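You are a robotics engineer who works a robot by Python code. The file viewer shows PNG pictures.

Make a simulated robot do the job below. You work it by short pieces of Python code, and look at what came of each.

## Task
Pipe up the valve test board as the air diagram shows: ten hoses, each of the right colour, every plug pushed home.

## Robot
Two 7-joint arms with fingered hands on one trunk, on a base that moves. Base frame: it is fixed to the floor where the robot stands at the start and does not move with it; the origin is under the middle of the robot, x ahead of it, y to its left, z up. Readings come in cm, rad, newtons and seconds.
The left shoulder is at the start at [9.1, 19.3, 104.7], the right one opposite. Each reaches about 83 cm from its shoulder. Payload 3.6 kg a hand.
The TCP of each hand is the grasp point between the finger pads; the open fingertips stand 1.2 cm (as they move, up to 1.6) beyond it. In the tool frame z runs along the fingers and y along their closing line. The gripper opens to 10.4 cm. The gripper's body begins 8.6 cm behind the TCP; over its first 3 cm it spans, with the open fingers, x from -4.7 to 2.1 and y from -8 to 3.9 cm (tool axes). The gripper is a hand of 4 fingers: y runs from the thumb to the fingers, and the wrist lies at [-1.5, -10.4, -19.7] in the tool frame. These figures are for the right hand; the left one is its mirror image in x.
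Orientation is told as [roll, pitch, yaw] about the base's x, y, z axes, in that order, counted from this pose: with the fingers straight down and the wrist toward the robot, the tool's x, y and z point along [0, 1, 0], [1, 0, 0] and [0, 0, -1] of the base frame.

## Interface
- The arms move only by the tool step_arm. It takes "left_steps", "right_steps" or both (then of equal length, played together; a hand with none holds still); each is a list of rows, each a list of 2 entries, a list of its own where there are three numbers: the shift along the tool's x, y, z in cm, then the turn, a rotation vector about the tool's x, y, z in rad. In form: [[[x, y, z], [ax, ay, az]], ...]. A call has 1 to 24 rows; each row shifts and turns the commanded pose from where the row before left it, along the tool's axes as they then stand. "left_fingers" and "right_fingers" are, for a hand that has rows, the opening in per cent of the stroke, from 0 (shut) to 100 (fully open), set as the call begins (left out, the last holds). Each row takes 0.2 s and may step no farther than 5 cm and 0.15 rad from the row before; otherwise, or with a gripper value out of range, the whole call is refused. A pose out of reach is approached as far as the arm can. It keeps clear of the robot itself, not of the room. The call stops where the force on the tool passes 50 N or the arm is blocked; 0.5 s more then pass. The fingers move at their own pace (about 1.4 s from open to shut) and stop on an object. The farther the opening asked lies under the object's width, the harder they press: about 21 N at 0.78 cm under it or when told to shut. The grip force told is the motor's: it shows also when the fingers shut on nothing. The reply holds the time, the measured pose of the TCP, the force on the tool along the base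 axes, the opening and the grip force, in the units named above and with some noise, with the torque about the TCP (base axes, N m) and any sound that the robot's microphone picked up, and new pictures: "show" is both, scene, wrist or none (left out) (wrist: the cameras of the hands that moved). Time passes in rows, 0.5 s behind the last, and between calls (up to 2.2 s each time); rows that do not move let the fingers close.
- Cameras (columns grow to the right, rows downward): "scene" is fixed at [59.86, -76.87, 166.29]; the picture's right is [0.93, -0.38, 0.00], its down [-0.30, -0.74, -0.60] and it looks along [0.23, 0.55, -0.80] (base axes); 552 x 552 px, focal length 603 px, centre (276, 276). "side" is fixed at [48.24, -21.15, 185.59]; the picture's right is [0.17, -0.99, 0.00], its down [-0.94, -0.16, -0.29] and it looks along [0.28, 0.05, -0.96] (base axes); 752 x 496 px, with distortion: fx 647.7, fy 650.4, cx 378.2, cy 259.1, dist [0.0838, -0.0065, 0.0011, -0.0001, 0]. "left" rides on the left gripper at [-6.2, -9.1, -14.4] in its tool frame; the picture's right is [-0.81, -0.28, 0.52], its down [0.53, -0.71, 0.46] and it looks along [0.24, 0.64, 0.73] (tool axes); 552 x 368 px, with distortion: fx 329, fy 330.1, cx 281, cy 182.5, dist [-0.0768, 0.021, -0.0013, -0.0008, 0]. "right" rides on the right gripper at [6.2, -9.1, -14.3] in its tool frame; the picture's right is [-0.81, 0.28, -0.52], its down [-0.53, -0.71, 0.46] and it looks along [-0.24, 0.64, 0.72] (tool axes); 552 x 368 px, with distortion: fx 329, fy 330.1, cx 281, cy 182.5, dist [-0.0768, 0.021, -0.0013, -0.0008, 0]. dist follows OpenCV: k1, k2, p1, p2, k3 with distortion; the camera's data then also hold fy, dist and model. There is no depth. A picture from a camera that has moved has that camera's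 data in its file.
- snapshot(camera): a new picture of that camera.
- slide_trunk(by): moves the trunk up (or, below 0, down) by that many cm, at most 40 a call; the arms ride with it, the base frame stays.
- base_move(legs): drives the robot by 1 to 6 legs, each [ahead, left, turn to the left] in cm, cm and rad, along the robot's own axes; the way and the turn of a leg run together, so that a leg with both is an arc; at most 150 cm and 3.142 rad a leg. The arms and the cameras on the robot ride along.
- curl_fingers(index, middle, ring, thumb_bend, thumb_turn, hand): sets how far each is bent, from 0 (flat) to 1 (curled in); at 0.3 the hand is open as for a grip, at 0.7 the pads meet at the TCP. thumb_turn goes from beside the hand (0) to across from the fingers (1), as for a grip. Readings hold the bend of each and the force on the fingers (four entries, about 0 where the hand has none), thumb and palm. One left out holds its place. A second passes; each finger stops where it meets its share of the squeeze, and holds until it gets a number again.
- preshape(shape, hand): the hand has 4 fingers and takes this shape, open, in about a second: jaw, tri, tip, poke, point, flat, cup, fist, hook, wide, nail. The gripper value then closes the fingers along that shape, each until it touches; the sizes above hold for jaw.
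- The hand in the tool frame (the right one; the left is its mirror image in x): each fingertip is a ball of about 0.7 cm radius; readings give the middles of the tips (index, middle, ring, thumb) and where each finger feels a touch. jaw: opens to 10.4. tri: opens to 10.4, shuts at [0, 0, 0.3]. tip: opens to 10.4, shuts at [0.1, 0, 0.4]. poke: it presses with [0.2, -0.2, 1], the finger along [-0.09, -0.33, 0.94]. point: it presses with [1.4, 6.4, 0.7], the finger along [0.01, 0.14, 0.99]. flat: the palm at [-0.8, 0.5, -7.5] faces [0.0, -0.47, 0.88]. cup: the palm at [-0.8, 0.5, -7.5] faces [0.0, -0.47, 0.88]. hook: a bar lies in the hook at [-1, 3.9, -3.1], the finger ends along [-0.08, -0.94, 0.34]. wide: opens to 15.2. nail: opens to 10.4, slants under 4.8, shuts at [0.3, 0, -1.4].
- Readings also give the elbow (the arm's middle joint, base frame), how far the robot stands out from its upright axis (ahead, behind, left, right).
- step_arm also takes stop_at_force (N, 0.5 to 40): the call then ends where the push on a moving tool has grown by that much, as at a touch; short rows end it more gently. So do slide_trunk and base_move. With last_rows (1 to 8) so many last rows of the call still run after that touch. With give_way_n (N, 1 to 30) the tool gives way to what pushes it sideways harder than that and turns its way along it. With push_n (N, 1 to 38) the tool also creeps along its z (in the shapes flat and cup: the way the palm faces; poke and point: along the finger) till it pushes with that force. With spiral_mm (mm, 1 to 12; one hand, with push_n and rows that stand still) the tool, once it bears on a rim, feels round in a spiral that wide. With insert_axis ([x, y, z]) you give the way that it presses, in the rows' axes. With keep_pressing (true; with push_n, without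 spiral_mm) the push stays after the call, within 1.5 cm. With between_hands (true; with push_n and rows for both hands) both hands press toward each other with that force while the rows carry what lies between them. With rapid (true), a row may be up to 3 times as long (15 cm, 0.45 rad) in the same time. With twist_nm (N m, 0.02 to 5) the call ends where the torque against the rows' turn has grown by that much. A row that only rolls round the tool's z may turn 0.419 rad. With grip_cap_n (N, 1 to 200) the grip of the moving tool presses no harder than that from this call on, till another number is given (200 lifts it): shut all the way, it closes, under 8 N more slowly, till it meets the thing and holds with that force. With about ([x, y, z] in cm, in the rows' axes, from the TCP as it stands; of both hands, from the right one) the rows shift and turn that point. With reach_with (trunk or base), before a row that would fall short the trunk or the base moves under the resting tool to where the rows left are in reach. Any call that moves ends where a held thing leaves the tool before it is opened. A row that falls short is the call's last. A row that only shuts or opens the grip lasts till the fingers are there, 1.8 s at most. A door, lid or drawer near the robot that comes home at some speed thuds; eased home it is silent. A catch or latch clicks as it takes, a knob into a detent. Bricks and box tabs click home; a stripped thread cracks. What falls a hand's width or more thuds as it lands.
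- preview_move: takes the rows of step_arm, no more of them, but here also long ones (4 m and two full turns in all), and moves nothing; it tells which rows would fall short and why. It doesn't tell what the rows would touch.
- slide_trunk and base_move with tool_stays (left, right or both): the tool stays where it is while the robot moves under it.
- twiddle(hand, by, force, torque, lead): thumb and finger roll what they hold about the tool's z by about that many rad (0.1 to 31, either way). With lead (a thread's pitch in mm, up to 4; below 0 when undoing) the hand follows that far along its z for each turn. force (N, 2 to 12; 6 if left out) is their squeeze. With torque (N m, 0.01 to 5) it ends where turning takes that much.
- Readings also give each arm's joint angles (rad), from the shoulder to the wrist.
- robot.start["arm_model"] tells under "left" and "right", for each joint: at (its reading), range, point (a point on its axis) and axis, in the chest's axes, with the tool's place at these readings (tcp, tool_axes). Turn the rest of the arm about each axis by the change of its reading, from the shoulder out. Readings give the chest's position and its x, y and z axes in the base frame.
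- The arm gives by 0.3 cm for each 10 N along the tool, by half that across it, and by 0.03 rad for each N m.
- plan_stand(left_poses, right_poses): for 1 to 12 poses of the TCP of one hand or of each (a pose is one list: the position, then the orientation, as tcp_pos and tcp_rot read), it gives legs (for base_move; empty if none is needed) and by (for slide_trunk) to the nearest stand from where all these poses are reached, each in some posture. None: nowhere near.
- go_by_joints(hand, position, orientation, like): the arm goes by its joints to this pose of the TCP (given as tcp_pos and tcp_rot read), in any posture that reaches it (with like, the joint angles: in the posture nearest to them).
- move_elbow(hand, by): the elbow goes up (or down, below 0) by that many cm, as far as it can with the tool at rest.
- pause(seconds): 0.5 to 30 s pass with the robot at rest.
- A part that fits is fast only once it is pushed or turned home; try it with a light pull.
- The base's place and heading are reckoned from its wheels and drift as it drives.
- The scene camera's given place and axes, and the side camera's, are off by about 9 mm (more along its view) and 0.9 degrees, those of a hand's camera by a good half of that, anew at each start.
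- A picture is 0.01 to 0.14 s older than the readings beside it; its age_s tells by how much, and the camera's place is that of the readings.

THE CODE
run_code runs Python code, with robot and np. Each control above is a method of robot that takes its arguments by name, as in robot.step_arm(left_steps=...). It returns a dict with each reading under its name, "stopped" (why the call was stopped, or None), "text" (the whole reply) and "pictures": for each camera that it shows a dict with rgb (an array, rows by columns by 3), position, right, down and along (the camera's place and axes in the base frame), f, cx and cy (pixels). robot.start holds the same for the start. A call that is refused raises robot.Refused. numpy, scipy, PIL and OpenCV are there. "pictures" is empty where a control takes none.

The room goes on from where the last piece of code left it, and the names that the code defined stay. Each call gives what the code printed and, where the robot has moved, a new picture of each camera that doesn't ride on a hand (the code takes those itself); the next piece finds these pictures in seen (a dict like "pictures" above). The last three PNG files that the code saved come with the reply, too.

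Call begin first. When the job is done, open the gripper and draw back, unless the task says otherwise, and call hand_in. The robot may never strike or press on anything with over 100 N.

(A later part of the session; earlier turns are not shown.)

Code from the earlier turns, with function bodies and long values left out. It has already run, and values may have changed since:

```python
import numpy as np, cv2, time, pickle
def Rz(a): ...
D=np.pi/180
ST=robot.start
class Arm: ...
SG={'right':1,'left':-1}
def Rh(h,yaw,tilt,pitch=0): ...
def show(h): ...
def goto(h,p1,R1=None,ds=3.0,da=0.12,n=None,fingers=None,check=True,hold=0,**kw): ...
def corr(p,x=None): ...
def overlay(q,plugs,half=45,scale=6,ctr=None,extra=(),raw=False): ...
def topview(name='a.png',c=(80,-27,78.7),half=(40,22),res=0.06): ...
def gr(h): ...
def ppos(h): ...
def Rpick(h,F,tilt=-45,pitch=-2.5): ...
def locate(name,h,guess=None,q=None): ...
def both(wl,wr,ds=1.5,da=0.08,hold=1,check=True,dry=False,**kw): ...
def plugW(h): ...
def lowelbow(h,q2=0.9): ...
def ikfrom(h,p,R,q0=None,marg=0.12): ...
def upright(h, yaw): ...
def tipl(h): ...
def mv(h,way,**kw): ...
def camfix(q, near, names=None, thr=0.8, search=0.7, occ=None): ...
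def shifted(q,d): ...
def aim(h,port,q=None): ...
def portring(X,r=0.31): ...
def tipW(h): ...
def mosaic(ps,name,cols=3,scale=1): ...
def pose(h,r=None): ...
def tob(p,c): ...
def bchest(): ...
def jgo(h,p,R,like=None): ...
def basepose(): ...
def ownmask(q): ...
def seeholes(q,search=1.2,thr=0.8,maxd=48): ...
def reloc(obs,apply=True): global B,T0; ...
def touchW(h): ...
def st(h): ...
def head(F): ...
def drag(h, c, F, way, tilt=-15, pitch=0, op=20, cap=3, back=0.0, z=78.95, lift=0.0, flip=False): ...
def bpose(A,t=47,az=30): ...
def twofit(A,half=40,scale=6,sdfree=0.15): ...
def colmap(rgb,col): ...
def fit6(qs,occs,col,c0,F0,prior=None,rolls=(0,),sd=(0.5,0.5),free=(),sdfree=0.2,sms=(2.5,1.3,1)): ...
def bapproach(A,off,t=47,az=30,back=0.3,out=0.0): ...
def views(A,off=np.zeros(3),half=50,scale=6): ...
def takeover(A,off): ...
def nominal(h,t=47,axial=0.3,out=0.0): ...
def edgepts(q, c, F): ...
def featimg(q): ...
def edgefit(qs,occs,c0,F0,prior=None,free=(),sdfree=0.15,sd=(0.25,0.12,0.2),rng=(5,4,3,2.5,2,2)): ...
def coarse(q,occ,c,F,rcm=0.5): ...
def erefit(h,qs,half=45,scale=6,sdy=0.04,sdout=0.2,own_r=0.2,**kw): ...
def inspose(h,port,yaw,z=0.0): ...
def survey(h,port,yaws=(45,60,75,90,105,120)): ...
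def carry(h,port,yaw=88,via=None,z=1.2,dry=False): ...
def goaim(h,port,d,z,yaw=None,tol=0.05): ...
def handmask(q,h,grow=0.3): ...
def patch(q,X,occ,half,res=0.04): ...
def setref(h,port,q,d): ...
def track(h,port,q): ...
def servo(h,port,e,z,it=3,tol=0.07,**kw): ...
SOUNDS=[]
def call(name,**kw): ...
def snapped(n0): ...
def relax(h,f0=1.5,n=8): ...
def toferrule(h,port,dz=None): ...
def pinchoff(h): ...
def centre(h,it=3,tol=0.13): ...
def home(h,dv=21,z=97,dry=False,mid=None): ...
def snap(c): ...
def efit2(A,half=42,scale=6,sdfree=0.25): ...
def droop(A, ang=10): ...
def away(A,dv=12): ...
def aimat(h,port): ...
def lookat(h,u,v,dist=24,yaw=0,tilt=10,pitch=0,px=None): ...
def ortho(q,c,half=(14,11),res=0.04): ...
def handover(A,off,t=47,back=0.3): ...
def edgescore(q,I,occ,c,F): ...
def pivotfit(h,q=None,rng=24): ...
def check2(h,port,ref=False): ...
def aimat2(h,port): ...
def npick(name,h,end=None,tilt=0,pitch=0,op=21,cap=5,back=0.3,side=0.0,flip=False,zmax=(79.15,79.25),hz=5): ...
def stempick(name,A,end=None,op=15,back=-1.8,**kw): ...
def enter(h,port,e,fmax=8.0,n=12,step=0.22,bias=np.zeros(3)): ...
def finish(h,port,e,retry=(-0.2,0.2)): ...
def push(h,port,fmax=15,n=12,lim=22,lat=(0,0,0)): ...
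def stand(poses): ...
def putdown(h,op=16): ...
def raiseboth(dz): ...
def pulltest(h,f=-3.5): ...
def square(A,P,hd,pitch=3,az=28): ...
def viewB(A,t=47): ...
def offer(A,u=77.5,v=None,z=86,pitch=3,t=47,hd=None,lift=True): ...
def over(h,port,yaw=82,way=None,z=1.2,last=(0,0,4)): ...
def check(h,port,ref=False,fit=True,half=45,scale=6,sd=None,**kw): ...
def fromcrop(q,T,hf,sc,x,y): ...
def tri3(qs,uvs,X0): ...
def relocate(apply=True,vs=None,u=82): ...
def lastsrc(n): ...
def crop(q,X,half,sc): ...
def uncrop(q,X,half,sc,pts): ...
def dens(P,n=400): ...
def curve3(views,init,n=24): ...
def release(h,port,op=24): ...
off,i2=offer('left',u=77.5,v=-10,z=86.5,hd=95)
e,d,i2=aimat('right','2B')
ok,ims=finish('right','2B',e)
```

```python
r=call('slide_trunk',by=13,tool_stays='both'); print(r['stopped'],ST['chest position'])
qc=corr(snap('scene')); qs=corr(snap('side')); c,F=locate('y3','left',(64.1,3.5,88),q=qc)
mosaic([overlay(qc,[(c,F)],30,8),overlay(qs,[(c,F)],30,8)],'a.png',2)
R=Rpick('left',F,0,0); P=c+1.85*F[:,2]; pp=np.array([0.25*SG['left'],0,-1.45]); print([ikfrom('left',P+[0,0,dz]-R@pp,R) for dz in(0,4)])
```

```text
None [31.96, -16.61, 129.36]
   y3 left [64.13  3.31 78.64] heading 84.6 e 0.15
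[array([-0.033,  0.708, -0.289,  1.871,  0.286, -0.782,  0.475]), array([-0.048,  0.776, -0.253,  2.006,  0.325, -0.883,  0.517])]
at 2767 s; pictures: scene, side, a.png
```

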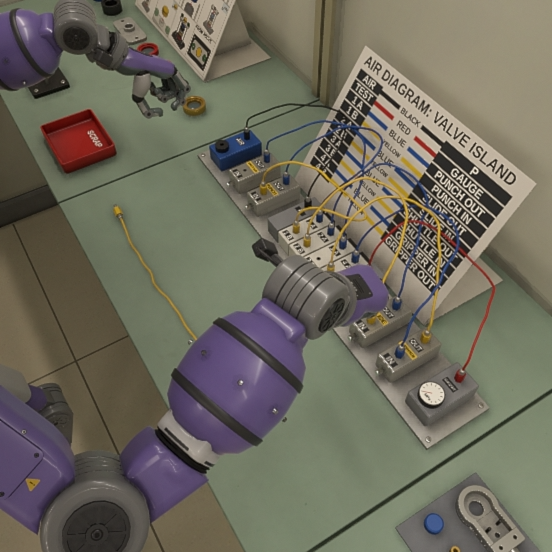

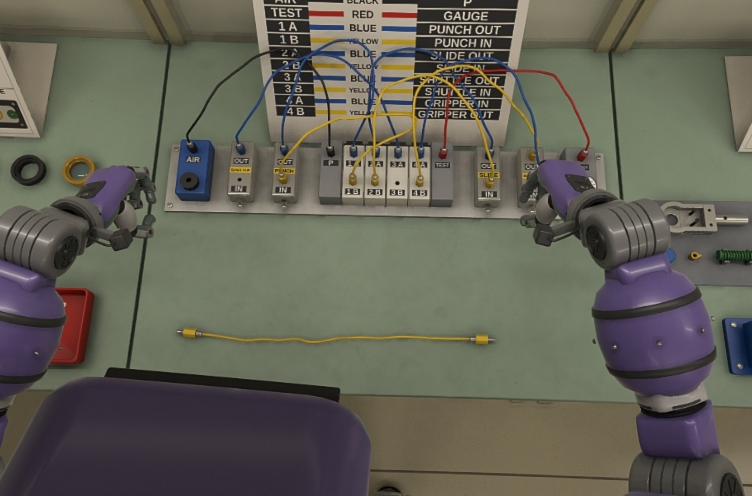

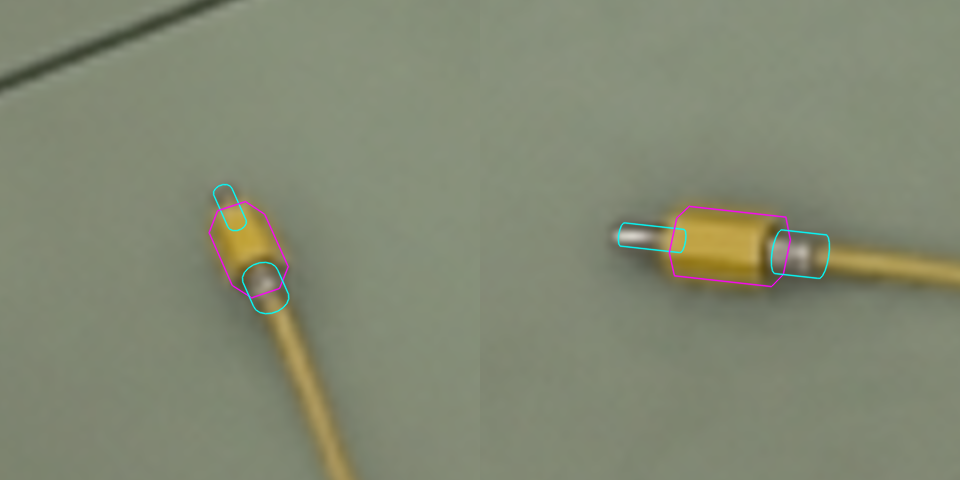

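```python
locate('y3','left',q=qs); locate('y3','right',(63.95,-44.5,-90),q=qs)
ims=[stempick('y3','right',hz=4)]
ims.append(stempick('y3','left',hz=4))
RL=pose('left')[1]; RR=pose('right')[1]
both([(ppos('left')+[0.5,-0.8,7],RL)],[(ppos('right')+[0.5,0.5,7],RR)],ds=0.9,hold=1); gr('left');gr('right')
RL2=Rz((90-head(plugW('left')[1]))*D)@RL; RR2=Rz((-95-head(plugW('right')[1]))*D)@RR
both([(np.array([77,4,87.]),RL2)],[(np.array([76,-45.5,86.]),RR2)],ds=1.2,hold=1); gr('left');gr('right')
both([(np.array([77,3.5,87.]),RL2),(np.array([77,3.3,86.5]),RL2)],[(np.array([76,-44.5,82.]),RR2),(np.array([76,-44,80.2]),RR2)],ds=1.0,hold=1); gr('left');gr('right')
putdown('right')
goto('right',[78,-35,95],Rh('right',0,20,0)); 
r=call('slide_trunk',by=-13,tool_stays='both'); print(r['stopped'],ST['chest position']); gr('left')
off,i2=offer('left',u=77,v=1,hd=91,lift=False)
print(off); mosaic(ims+i2,'a.png',4); show('left');show('right')
```

```text
y3 left [64.11  3.46 78.64] heading 83.9 e 0.17
   y3 right [ 64.04 -44.41  78.64] heading -89.8 e 0.17
   pick clearance 17.48
   own-cam offset [-0.04 -0.08  0.  ] dhead -1.0 e 0.19
   touch tips z [78.6  78.74] mid off [0.01 0.06 0.03]
   shut tips z [78.66 78.8 ]
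  right w 0.28 gf 4.7 ff 2.6 2.5 tips [ 0.37  0.56 -1.36] [ 0.3  -1.13 -1.62] touch [[0.44, 0.1, -1.34], [0.35, -0.5, -1.43]] F [ 0.2  0.2 -0.3]
  right w 0.16 gf 7.8 ff 5.6 5.7 tips [ 0.37  0.56 -1.36] [ 0.33 -1.03 -1.56] touch [[0.43, 0.17, -1.49], [0.38, -0.54, -1.4]] F [-0.   0.1 -0.3]
   pick clearance 4.00
   own-cam offset [-0.1  -0.06  0.  ] dhead 2.1 e 0.22
   touch tips z [78.82 78.82] mid off [-0.25  0.16  0.18]
   shut tips z [78.82 78.88]
  left w 0.29 gf 4.8 ff 3.1 3.0 tips [-0.33  0.65 -1.45] [-0.25 -1.11 -1.59] touch [[-0.44, 0.11, -1.37], [-0.34, -0.46, -1.48]] F [-0.2 -1.   0.7]
  left w 0.16 gf 8.2 ff 6.2 6.0 tips [-0.47  0.51 -1.36] [-0.25 -1.11 -1.59] touch [[-0.33, 0.02, -1.38], [-0.3, -0.5, -1.41]] F [ 0.  -0.  -0.2]
  left w 0.09 gf 8.1 ff 6.3 6.5 tips [-0.47  0.51 -1.36] [-0.29 -1.02 -1.5 ] touch [[-0.42, 0.15, -1.23], [-0.33, -0.51, -1.47]] F [-0.1  1.3 -0.6]
  right w 0.11 gf 7.9 ff 5.4 5.5 tips [ 0.33  0.55 -1.53] [ 0.34 -1.07 -1.55] touch [[0.38, 0.02, -1.33], [0.33, -0.48, -1.3]] F [-0.6 -0.7  0.8]
  left w 0.08 gf 8.1 ff 6.3 6.3 tips [-0.47  0.51 -1.36] [-0.29 -1.02 -1.5 ] touch [[-0.49, 0.09, -1.35], [-0.3, -0.51, -1.47]] F [-0.4 -0.6 -0.6]
  right w 0.01 gf 7.6 ff 5.9 5.5 tips [ 0.42  0.5  -1.35] [ 0.28 -1.01 -1.49] touch [[0.36, 0.09, -1.15], [0.34, -0.51, -1.23]] F [ 0.3 -0.3  0.3]
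  left w 0.08 gf 8.4 ff 6.4 6.3 tips [-0.47  0.51 -1.36] [-0.29 -1.02 -1.5 ] touch [[-0.41, 0.15, -1.23], [-0.34, -0.52, -1.4]] F [0. 0. 0.]
  right w 0.01 gf 7.7 ff 5.9 5.4 tips [ 0.42  0.5  -1.35] [ 0.28 -1.01 -1.49] touch [[0.4, 0.11, -1.23], [0.28, -0.48, -1.2]] F [-0.2  0.6 -0.1]
   tips z [78.87 79.15]
None [37.03, -15.87, 116.03]
  left w 0.06 gf 7.6 ff 6.4 6.2 tips [-0.47  0.51 -1.36] [-0.29 -0.98 -1.54] touch [[-0.38, 0.1, -1.32], [-0.25, -0.54, -1.32]] F [0.  0.2 0.4]
  left w 0.06 gf 8.1 ff 6.4 6.0 tips [-0.47  0.51 -1.36] [-0.29 -0.98 -1.54] touch [[-0.42, 0.14, -1.19], [-0.23, -0.47, -1.24]] F [-0.4  0.2 -0.3]
   fit left ang -103.5 ydev 7.6 | axial -1.87 out 0.15 y -0.20 | off-flat -22.0 e 0.0037 [0.14]
   fit left ang -102.7 ydev 6.7 | axial -1.88 out 0.21 y -0.19 | off-flat -22.2 e 0.0035 [0.29]
   B path [8.44, ('i2', 56), 4.81]
   az 28 armclear 4.8
   fit left ang -104.1 ydev 6.2 | axial -1.87 out 0.19 y -0.17 | off-flat -22.1 e 0.0046 pitch 4.3 B offset [ 0.04 -0.08 -0.01] [0.19 0.45]
   efit left ang -102.3 ydev 5.4 | axial -1.87 out 0.32 y -0.12 | off-flat -24.0 e 0.38 n 128 pitch 2.7 head 93.3 B offset [ 0.1  -0.14  0.01]
[ 0.099 -0.135  0.015]
left pos [77.05  3.04 84.83] tilt,pitch,yaw [-8.8  9.2  9.2] F [-0.1  0.1  0.2] w 0.0 gf 8.5 q [ 0.79  0.64 -0.14  2.1   0.62 -1.69  0.66]
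right pos [75.51 -4.01 89.01] tilt,pitch,yaw [ 45.6 -27.9   0.8] F [ 0.1  0.2 -0.4] w 2.43 gf 0.1 q [ 0.74  0.09 -0.87  1.98 -0.22 -0.76  1.13]
at 2819 s; pictures: scene, side, a.png
```

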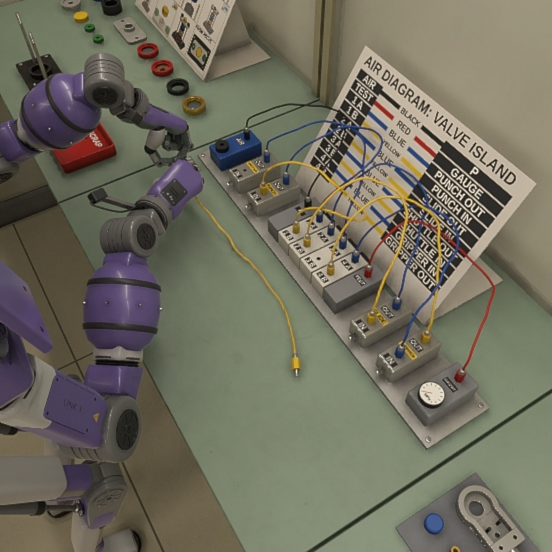

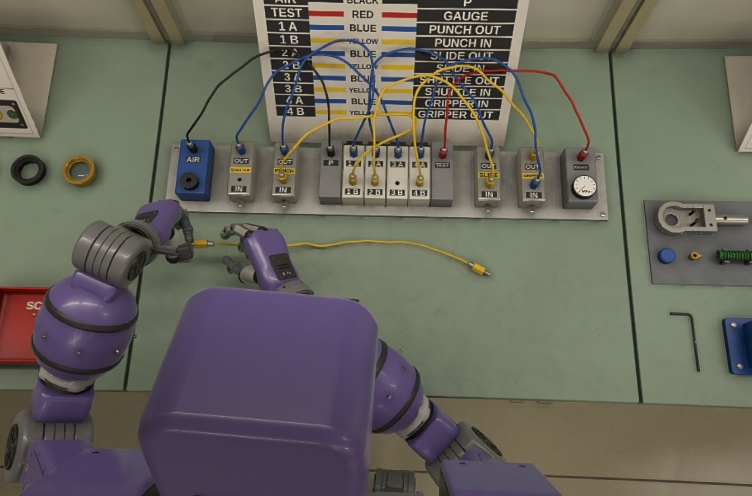

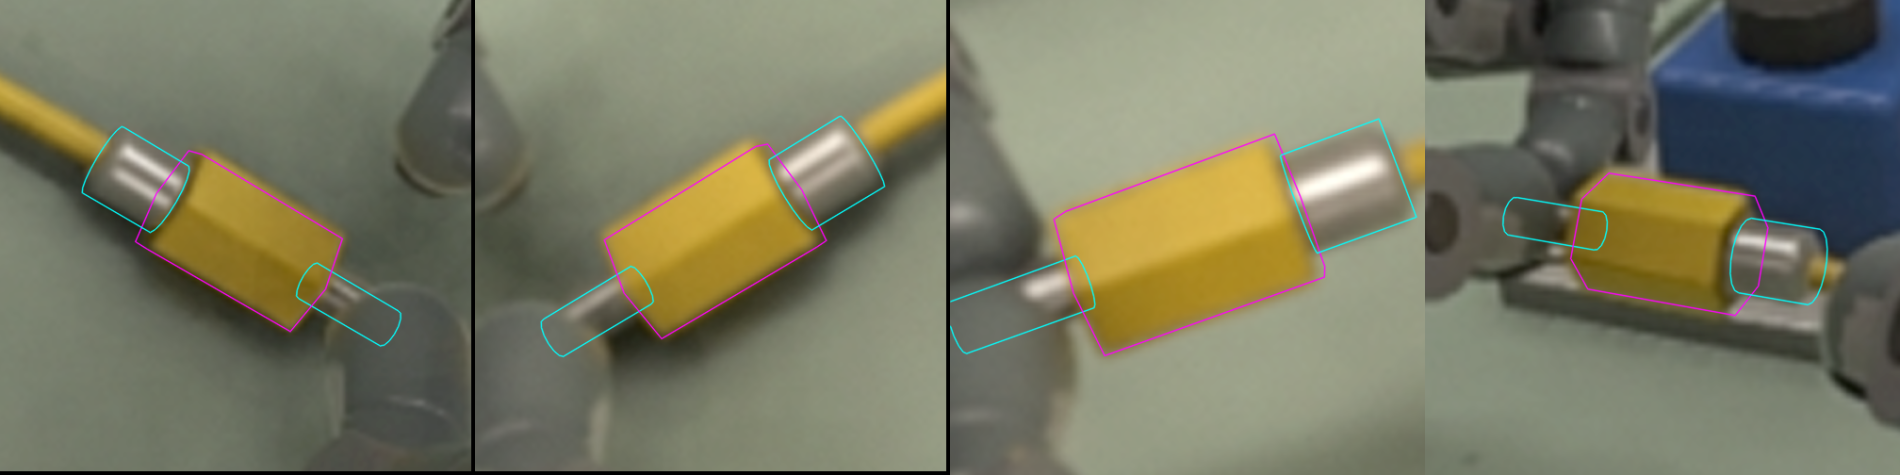

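```python
ims=handover('left',off,t=45)
away('left',dv=9); show('left')
survey('right','SHi',(70,80,90))
mosaic(ims[-4:],'a.png',4); show('right')
```

```text
az 26 clear (0.96, 'i0', 'i0') (6.15, 't0', 0)
   efit left ang -107.1 ydev 2.0 | axial -1.85 out 0.35 y -0.04 | off-flat -22.6 e 0.40 n 127 pitch 7.9 head 95.9 B offset [0.05 0.   0.08]
   B off [ 0.03  0.23 -0.22] ang 6.0
   efit left ang -108.6 ydev 0.8 | axial -1.84 out 0.36 y -0.00 | off-flat -22.4 e 0.58 n 128 pitch 9.6 head 96.9 B offset [ 0.05 -0.03  0.05]
   B off [ 0.15  0.05 -0.09] ang 7.9
   armclear 3.3
  right w 0.66 gf 3.2 ff 4.1 3.9 tips [0.1  1.16 0.52] [-0.04 -1.22  0.3 ] touch [[0.05, 0.63, 0.34], [0.02, -0.59, 0.28]] F [ 0.  -0.2  0. ]
  left w 0.00 gf 8.4 ff 6.6 6.4 tips [-0.47  0.51 -1.36] [-0.28 -0.99 -1.41] touch [[-0.43, -0.07, -1.11], [-0.29, -0.47, -1.21]] F [-0.2  0.1 -0.3]
  right w 0.52 gf 9.1 ff 9.1 9.1 tips [0.12 1.12 0.39] [-0.04 -1.22  0.3 ] touch [[0.06, 0.67, 0.36], [0.0, -0.54, 0.35]] F [0.1 0.1 0.2]
  right w 0.52 gf 9.2 ff 9.1 9.0 tips [0.12 1.12 0.39] [-0.04 -1.22  0.3 ] touch [[0.17, 0.68, 0.39], [0.0, -0.56, 0.31]] F [-0.7  0.2  0.2]
   efit right ang 47.9 ydev -2.2 | axial 0.23 out -0.09 y 0.09 | off-flat -0.5 e 0.54 n 122 [array([0.01, 0.11, 0.01])]
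left pos [79.2  14.19 94.84] tilt,pitch,yaw [-15.2   0.6   5. ] F [ 0.5  0.6 -0.2] w 1.73 gf 0.1 q [ 0.83  0.82  0.23  1.95  1.   -1.62  0.37]
70 (0.82, 't0', 1) (1.74, 't1', 1) (1.74, 't1', 1) [ 1.67 -0.04 -1.53  1.32  0.2  -0.97  0.19] [ 1.68 -0.04 -1.55  1.32  0.21 -0.97  0.21]
80 (0.82, 't0', 1) (1.74, 't1', 1) (1.74, 't1', 1) [ 1.75  0.04 -1.63  1.37  0.32 -0.78  0.13] [ 1.69  0.04 -1.55  1.37  0.31 -0.8   0.05]
90 (0.82, 't0', 1) (1.74, 't1', 1) (1.74, 't1', 1) [ 1.87  0.09 -1.77  1.37  0.45 -0.55  0.1 ] [ 1.72  0.1  -1.57  1.37  0.48 -0.62 -0.15]
right pos [77.06  0.48 85.84] tilt,pitch,yaw [ 47.7 -26.7   1.9] F [-0.8  0.1  0.8] w 0.55 gf 9.1 q [ 0.78 -0.   -0.89  1.75 -0.24 -0.61  1.18]
at 2832 s; pictures: scene, side, a.png
```

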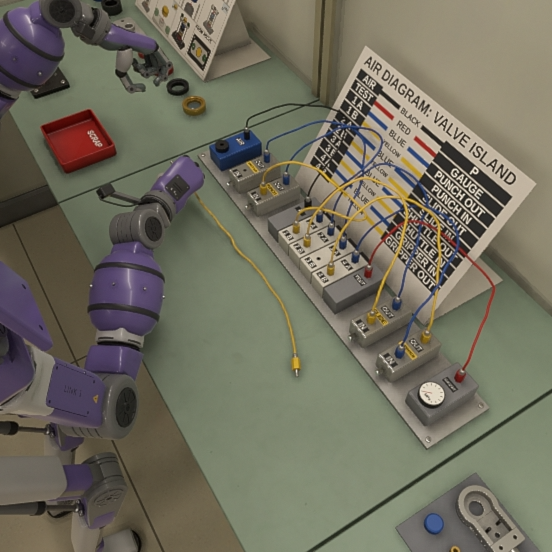

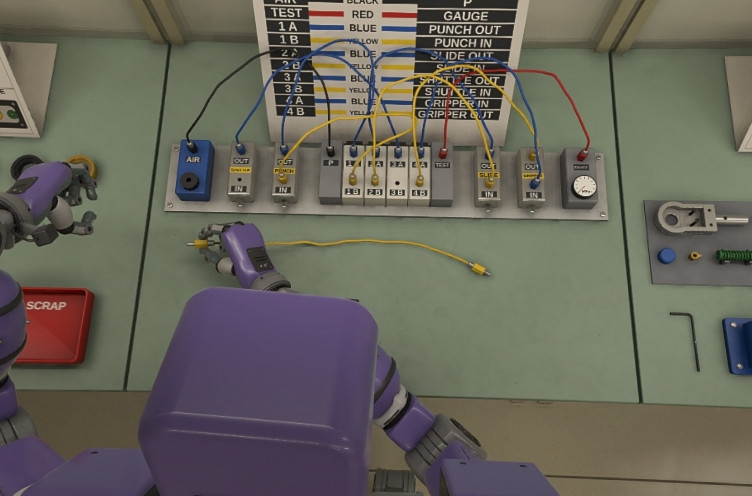

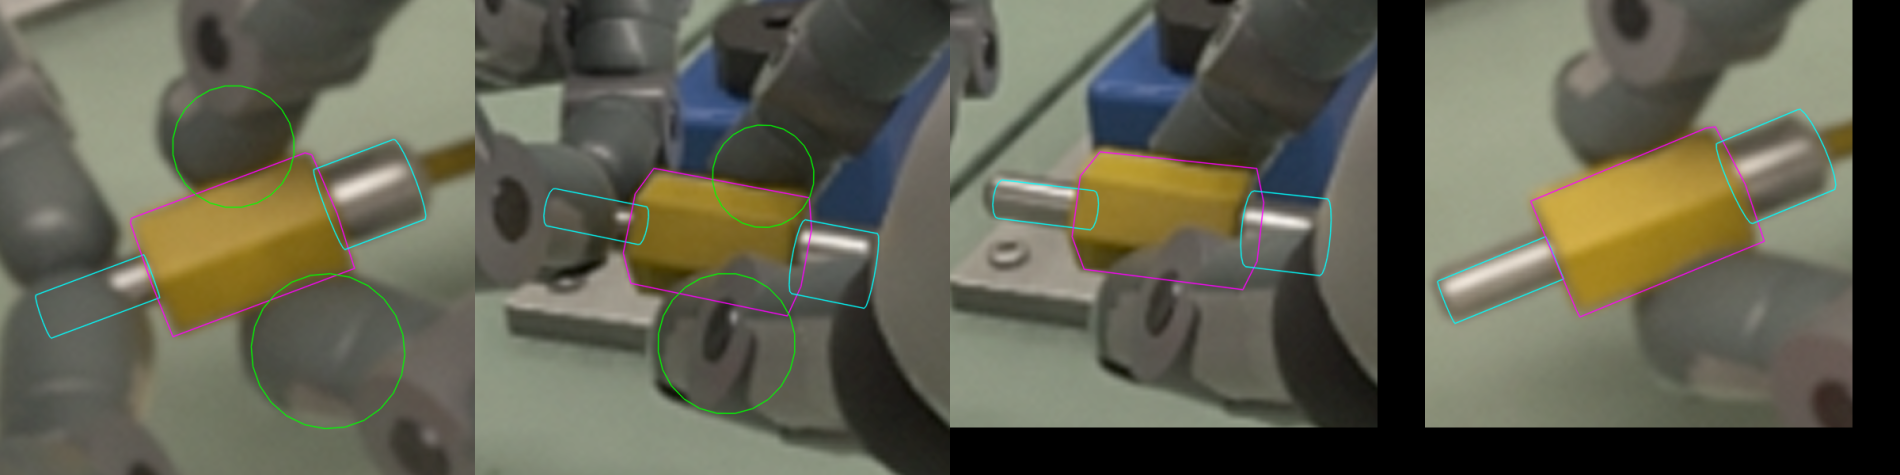

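```python
ims=over('right','SHi',80,[((79.5,0.5,90),0.4),((83.5,-1.5,91.5),0.9)],last=(-1.2,0,2))
e,d,i2=aimat('right','SHi'); print(e,d)
mosaic(ims+i2,'a.png',3)
```

```text
path [2.82, ('t0', 1), 9.93]
  right w 0.59 gf 9.1 ff 9.4 9.4 tips [0.12 1.12 0.39] [-0.04 -1.22  0.3 ] touch [[0.13, 0.66, 0.31], [0.02, -0.58, 0.21]] F [ 0.2  0.2 -0.3]
right pos [89.76 -3.11 86.37] tilt,pitch,yaw [-47.7  -2.6  80.4] F [ 0.2  0.2 -0.3] w 0.59 gf 9.1 q [ 1.69  0.05 -1.52  1.38  0.33 -0.81  0.02]
   pivot [(0.488, np.float64(6.0), 0.1, 0), (0.483, np.float64(8.0), 0.1, 0), (0.476, np.float64(4.0), 0.1, 0)]
   efit right ang 54.5 ydev -2.1 | axial 0.29 out -0.07 y 0.06 | off-flat -2.2 e 0.63 n 57 []
   pivoted 6.7, kept 3.7
   efit right ang 52.5 ydev -1.1 | axial 0.29 out -0.04 y 0.08 | off-flat -2.1 e 0.66 n 55 []
   cam shift [ 0.02 -0.    0.04] ['SHi'] tip-port [-0.04  0.2   1.07] axis [-0.06   0.046 -0.997]
   efit right ang 51.0 ydev 0.3 | axial 0.29 out -0.02 y 0.09 | off-flat -2.6 e 0.61 n 54 []
   cam shift [0.02 0.05 0.09] 0.96 tip-port [0.01 0.24 1.14] axis [ 0.006  0.009 -1.   ]
   efit right ang 50.7 ydev 0.4 | axial 0.30 out -0.01 y 0.10 | off-flat -3.2 e 0.53 n 55 []
   cam shift [-0.01  0.1   0.07] 0.94 tip-port [-0.1  -0.13  0.28] axis [ 0.007  0.009 -1.   ]
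   efit right ang 50.6 ydev 0.4 | axial 0.30 out -0.01 y 0.10 | off-flat -3.4 e 0.52 n 55 []
   cam shift [-0.01  0.08  0.07] 0.95 tip-port [0.13 0.1  0.31] axis [ 0.005  0.006 -1.   ]
   efit right ang 50.9 ydev 0.2 | axial 0.30 out -0.02 y 0.10 | off-flat -3.9 e 0.50 n 56 []
   cam shift [ 0.03 -0.06  0.03] 0.95 tip-port [-0.09 -0.02  0.33] axis [ 0.004  0.006 -1.   ]
[-0.088 -0.024  0.331] [ 0.035 -0.056  0.028]
at 2843 s; pictures: scene, side, a.png
```

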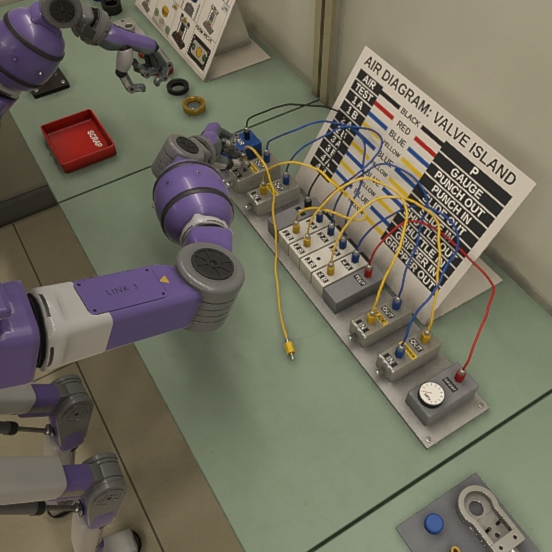

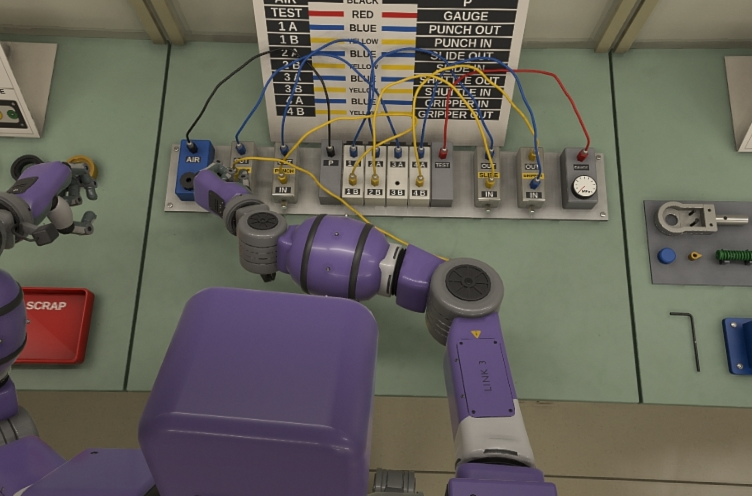

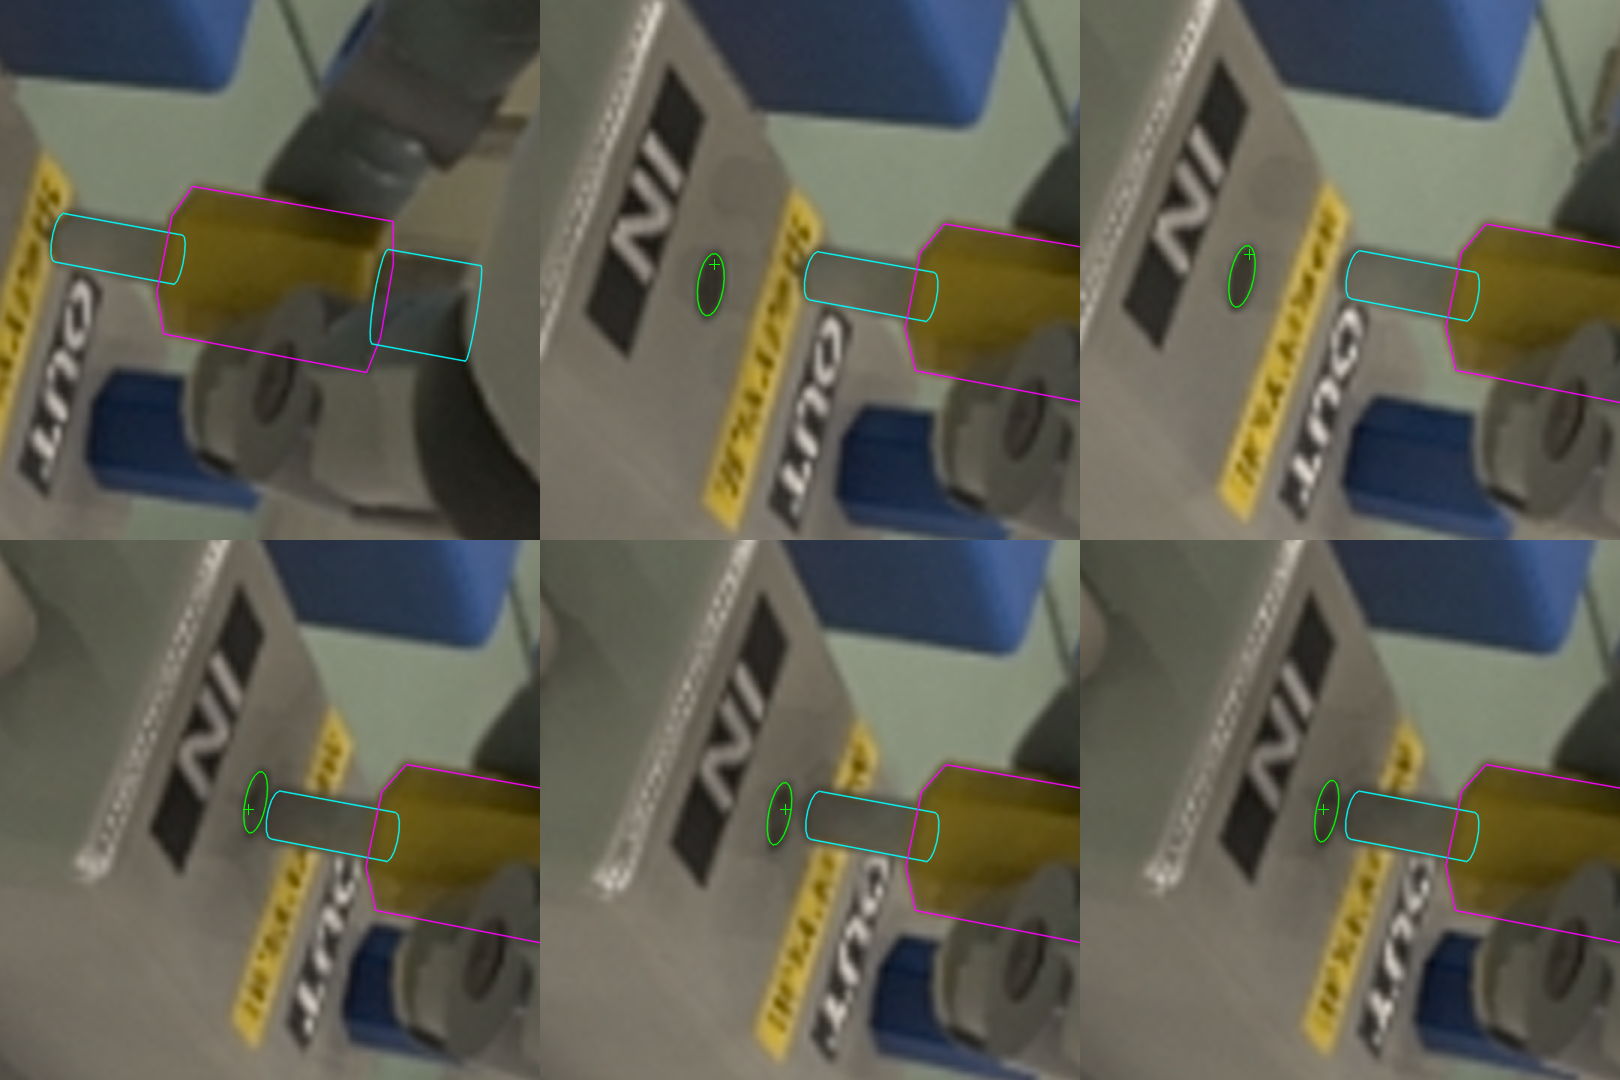

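```python
ok,ims=finish('right','SHi',e); print(ok,SOUNDS[-2:])
if ok:
    ims.append(release('right','SHi',op=19)); home('right',dv=32,z=96,mid=(76,-17,99))
    topview('b.png',c=(80,-24,78.7),half=(34,20),res=0.06)
mosaic(ims,'a.png',5)
```

```text
tip [ 0.04 -0.02  0.08] F [ 0.4  0.2 -0.4] w 0.59 0.94
   tip [ 0.03 -0.01 -0.1 ] F [-0.4  0.4  0.7] w 0.48 0.95
   tip [-0.02  0.04 -0.21] F [-0.   0.6  3. ] w 0.44 0.94
   tip [-0.03  0.04 -0.48] F [0.3 0.4 3.4] w 0.54 0.92
   tip [-0.05  0.07 -0.56] F [ 0.3 -0.2  5.4] w 0.47 0.93
   tip [-0.09  0.06 -0.65] F [ 0.6 -0.   7.5] w 0.47 0.93
   tip [ 0.06  0.12 -0.77] F [ 0.3 -0.7  9.2] w 0.55 0.92
   pp [89.81 -3.36 85.62] F [ 0.  -0.1  0.4] w 0.46 ff 4.6 4.6 touch [89.81 -2.82 85.53] [89.71 -3.77 85.68]
   pinch off [-0.06  0.01  0.  ] span 0.97
   pp [89.82 -3.31 85.63] F [0.6 0.  3.6] w 0.26 ff 9.8 9.1 touch [89.83 -2.87 85.4 ] [89.72 -3.67 85.6 ]
   pp [89.74 -3.16 85.54] F [ 0.2 -1.   7.3] w 0.16 ff 10.5 10.3 touch [89.81 -2.56 85.33] [89.69 -3.51 85.46]
   pp [89.72 -3.14 85.49] F [ 0.3  0.2 11. ] w 0.29 ff 11.8 10.1 touch [89.75 -2.64 85.33] [89.63 -3.53 85.49]
   pp [89.78 -3.2  85.4 ] F [ 0.6 -1.4 15. ] w 0.2 ff 12.3 12.0 touch [89.72 -2.69 85.02] [89.68 -3.61 85.36]
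  [ heard: snap ]
   pp [89.84 -3.1  85.05] F [-0.1 -1.4 13.1] w 0.29 ff 12.4 12.4 touch [89.85 -2.48 84.73] [89.75 -3.52 84.85]
   pp [89.83 -3.1  85.02] F [ 0.1 -1.1 16.3] w 0.29 ff 13.5 13.0 touch [89.86 -2.54 84.64] [89.77 -3.55 84.83]
True [(2746.9, 'heard: snap'), (2866.8, 'heard: snap')]
right pos [82.83 -2.21 92.43] tilt,pitch,yaw [-52.  -1.  81.] F [ 0.1 -0.9  0. ] w 2.18 gf 0.1 q [ 1.73  0.06 -1.51  1.71  0.27 -1.13  0.07]
right pos [ 79.87 -52.42  96.42] tilt,pitch,yaw [15.1  0.2 -0.2] F [-0.6 -0.1 -0.1] w 2.17 gf 0.1 q [ 0.96  0.96 -0.04  1.96  1.12 -1.49  0.48]
at 2884 s; pictures: scene, side, b.png, a.png
```

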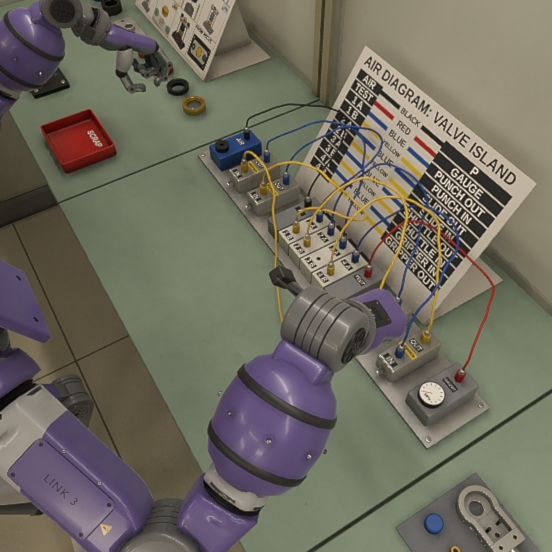

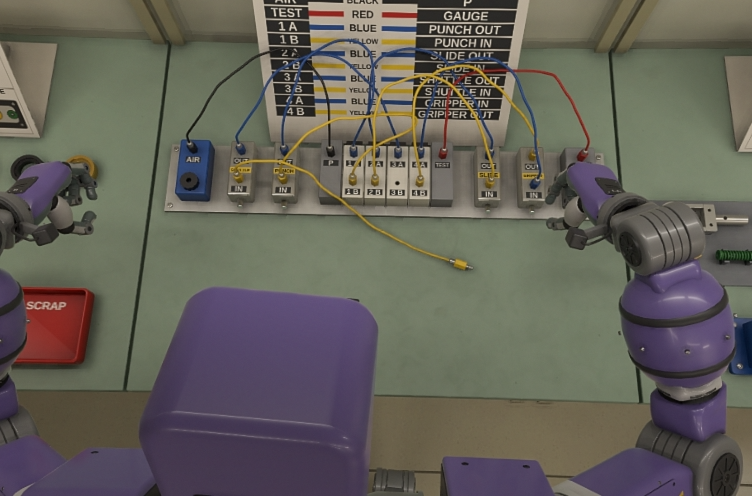

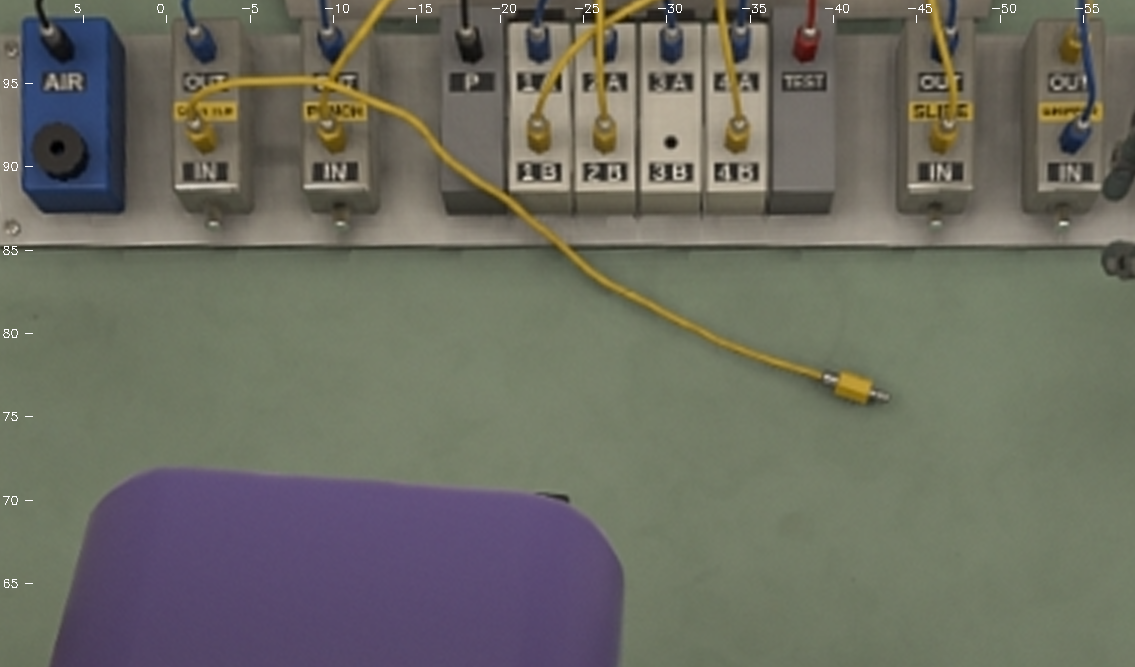

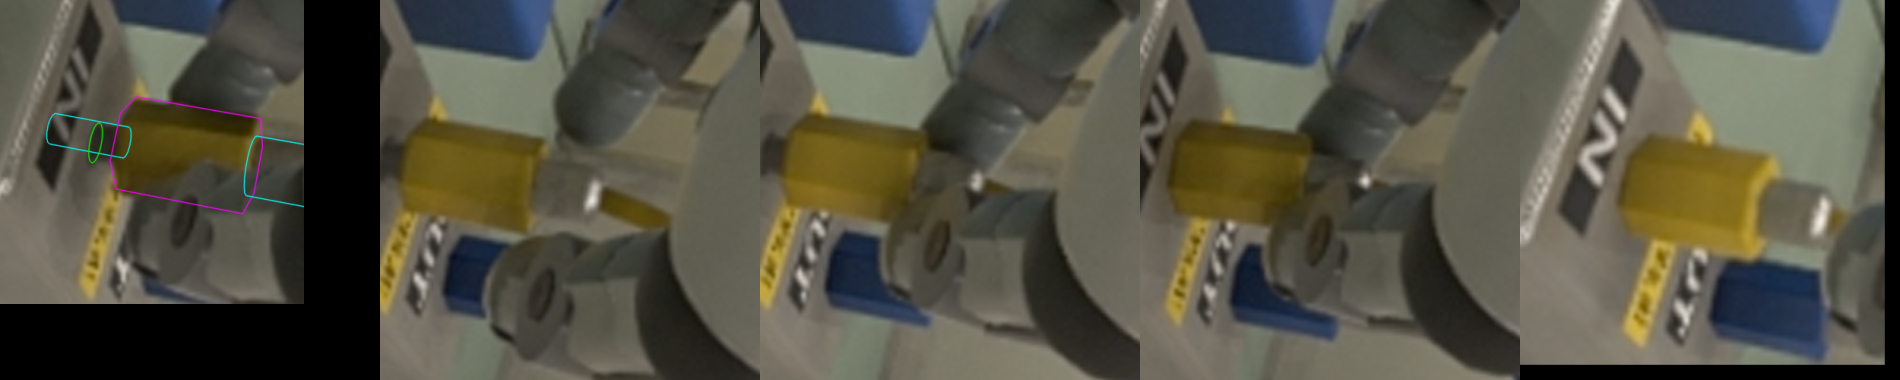

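```python
q=corr(snap('side')); c,F=locate('y3','right',(76.7,-41.2,-107),q=q)
goto('left',[77,-7,98],Rh('left',0,20,0)); lowelbow('left')
ims=[stempick('y3','right',hz=4)]
off,i2=offer('right',u=77.5,v=-38.5,z=86.5,hd=-96)
print(off); mosaic(ims+i2,'a.png',3); show('left');show('right')
```

```text
y3 right [ 76.8  -41.11  78.64] heading -107.7 e 0.17
   pick clearance 5.38
   own-cam offset [-0.09 -0.06  0.  ] dhead -0.6 e 0.17
   touch tips z [78.71 78.89] mid off [ 0.15 -0.11  0.16]
   shut tips z [78.79 78.8 ]
  right w 0.31 gf 5.2 ff 2.9 2.9 tips [ 0.39  0.51 -1.37] [ 0.15 -1.14 -1.56] touch [[0.43, 0.09, -1.33], [0.32, -0.52, -1.36]] F [-0.7 -0.7 -0.2]
  right w 0.16 gf 8.1 ff 6.1 6.1 tips [ 0.39  0.51 -1.37] [ 0.12 -0.91 -1.6 ] touch [[0.44, 0.08, -1.34], [0.39, -0.36, -1.42]] F [-0.1 -0.1 -0.2]
  right w 0.07 gf 8.1 ff 6.3 6.4 tips [ 0.39  0.51 -1.37] [ 0.12 -0.91 -1.6 ] touch [[0.32, 0.08, -1.25], [0.16, -0.36, -1.43]] F [ 0.1 -0.   0. ]
   fit right ang -103.9 ydev 6.6 | axial -1.68 out 0.01 y -0.17 | off-flat 28.4 e 0.0077 [0.38]
   fit right ang -104.5 ydev 6.8 | axial -1.69 out -0.01 y -0.19 | off-flat 29.1 e 0.0069 [0.37]
   B path [9.51, ('i1', 35), 4.69]
   az 27 armclear 4.9
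   fit right ang -105.0 ydev 8.6 | axial -1.70 out 0.02 y -0.21 | off-flat 26.3 e 0.0062 pitch 4.1 B offset [ 0.06  0.11 -0.04] [0.28 0.56]
   efit right ang -105.4 ydev 7.0 | axial -1.67 out 0.08 y -0.16 | off-flat 25.8 e 0.38 n 123 pitch 4.5 head -95.3 B offset [ 0.1   0.17 -0.06]
[ 0.098  0.175 -0.055]
left pos [ 76.41 -33.46  89.52] tilt,pitch,yaw [-47.1 -27.1  -3.5] F [ 0.   0.2 -0.3] w 2.56 gf 0.1 q [ 0.69  0.18 -0.7   2.06  0.09 -0.71  0.91]
right pos [ 77.51 -40.27  85.19] tilt,pitch,yaw [ 10.4   3.2 -12.6] F [-0.2 -0.3 -0. ] w 0.09 gf 8.1 q [ 0.86  0.67 -0.37  2.18  0.5  -1.6   0.91]
at 2911 s; pictures: scene, side, a.png
```

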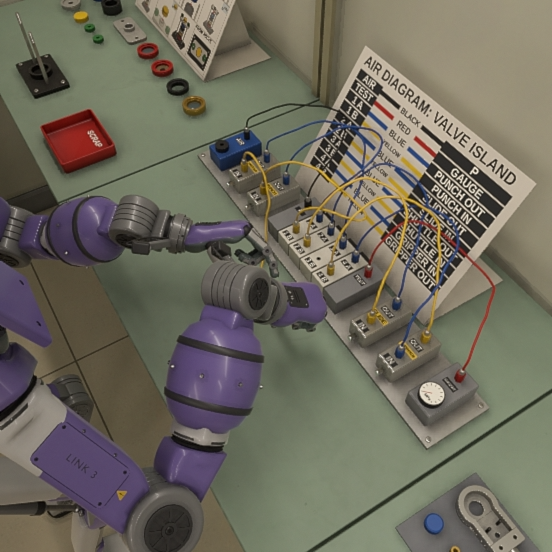

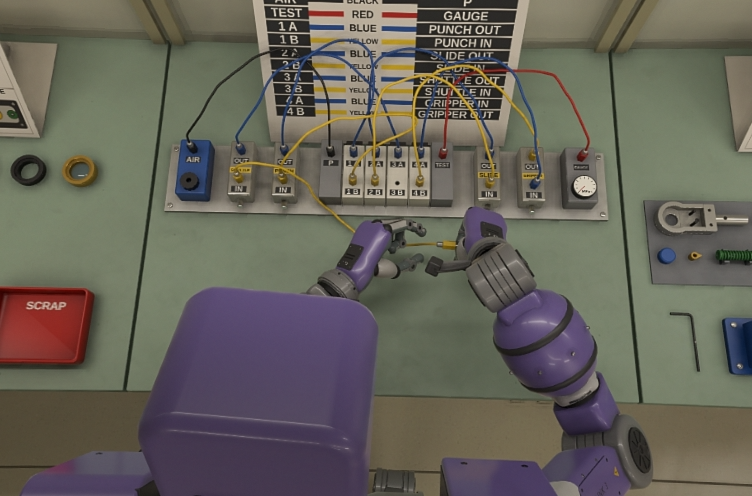

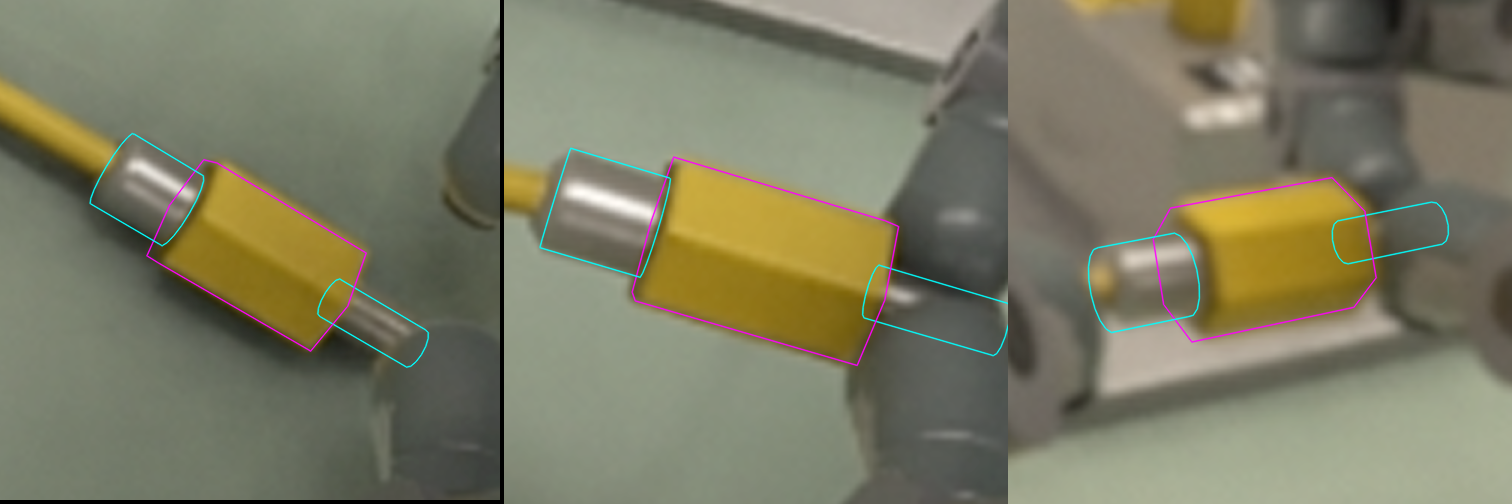

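```python
ims=handover('right',off,t=45)
away('right'); show('right')
survey('left','3B',(80,84,88,92))
mosaic(ims[-4:],'a.png',4); show('left')
```

```text
az 30 clear (0.84, 't0', 't0') (6.5, 't0', 0)
   efit right ang -106.0 ydev 4.1 | axial -1.72 out 0.11 y -0.09 | off-flat 23.0 e 0.33 n 114 pitch 5.4 head -98.2 B offset [0.08 0.08 0.06]
   B off [ 0.12 -0.08  0.04] ang 4.1
   armclear 2.6
  left w 0.75 gf 2.6 ff 3.8 3.0 tips [-0.17  1.08  0.53] [-0.03 -1.34  0.31] touch [[-0.07, 0.57, 0.54], [-0.03, -0.73, 0.32]] F [ 0.4 -0.1  0.4]
  right w 0.11 gf 8.2 ff 5.9 6.4 tips [ 0.38  0.54 -1.36] [ 0.2  -0.96 -1.43] touch [[0.32, 0.14, -1.27], [0.23, -0.44, -1.35]] F [-0.4 -0.2 -0.4]
  left w 0.71 gf 9.5 ff 8.5 8.7 tips [-0.16  0.99  0.45] [-0.09 -1.27  0.33] touch [[0.0, 0.59, 0.33], [-0.07, -0.66, 0.29]] F [0.  0.1 0.1]
  left w 0.71 gf 9.1 ff 8.5 8.7 tips [-0.16  0.99  0.45] [-0.09 -1.27  0.33] touch [[-0.12, 0.65, 0.41], [-0.16, -0.72, 0.34]] F [ 0.3 -0.3  1.1]
   efit left ang 48.7 ydev -1.6 | axial 0.17 out -0.12 y 0.11 | off-flat 1.7 e 0.54 n 109 [array([-0.1 , -0.15, -0.04])]
right pos [ 79.04 -54.47  95.12] tilt,pitch,yaw [15.2  0.2 -4.9] F [-0.1  0.3 -0.2] w 1.63 gf 0.1 q [ 0.84  0.98  0.05  1.97  1.08 -1.46  0.51]
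80 (0.49, 'i1', 40) (0.49, 'i1', 40) (0.49, 'i1', 55) [ 1.63  0.32 -1.47  1.63  0.3  -0.82 -0.03] [ 1.66  0.32 -1.52  1.63  0.3  -0.81  0.02]
84 (0.63, 'i1', 40) (0.63, 'i1', 40) (0.63, 'i1', 55) [ 1.68  0.35 -1.53  1.63  0.36 -0.73 -0.05] [ 1.67  0.35 -1.52  1.62  0.36 -0.73 -0.07]
88 (0.74, 't0', 43) (0.74, 't1', 44) (0.74, 't1', 61) [ 1.73  0.37 -1.6   1.62  0.42 -0.63 -0.07] [ 1.67  0.37 -1.52  1.62  0.44 -0.65 -0.16]
92 (0.57, 't1', 44) (0.57, 't1', 44) (0.57, 't1', 61) [ 1.8   0.39 -1.68  1.6   0.48 -0.52 -0.09] [ 1.69  0.39 -1.53  1.6   0.54 -0.58 -0.27]
left pos [ 77.61 -37.82  86.51] tilt,pitch,yaw [-50.  -30.5  -2.9] F [ 0.3 -0.6  0.4] w 0.71 gf 9.2 q [ 0.68  0.08 -0.74  1.84  0.02 -0.48  0.88]
at 2925 s; pictures: scene, side, a.png
```

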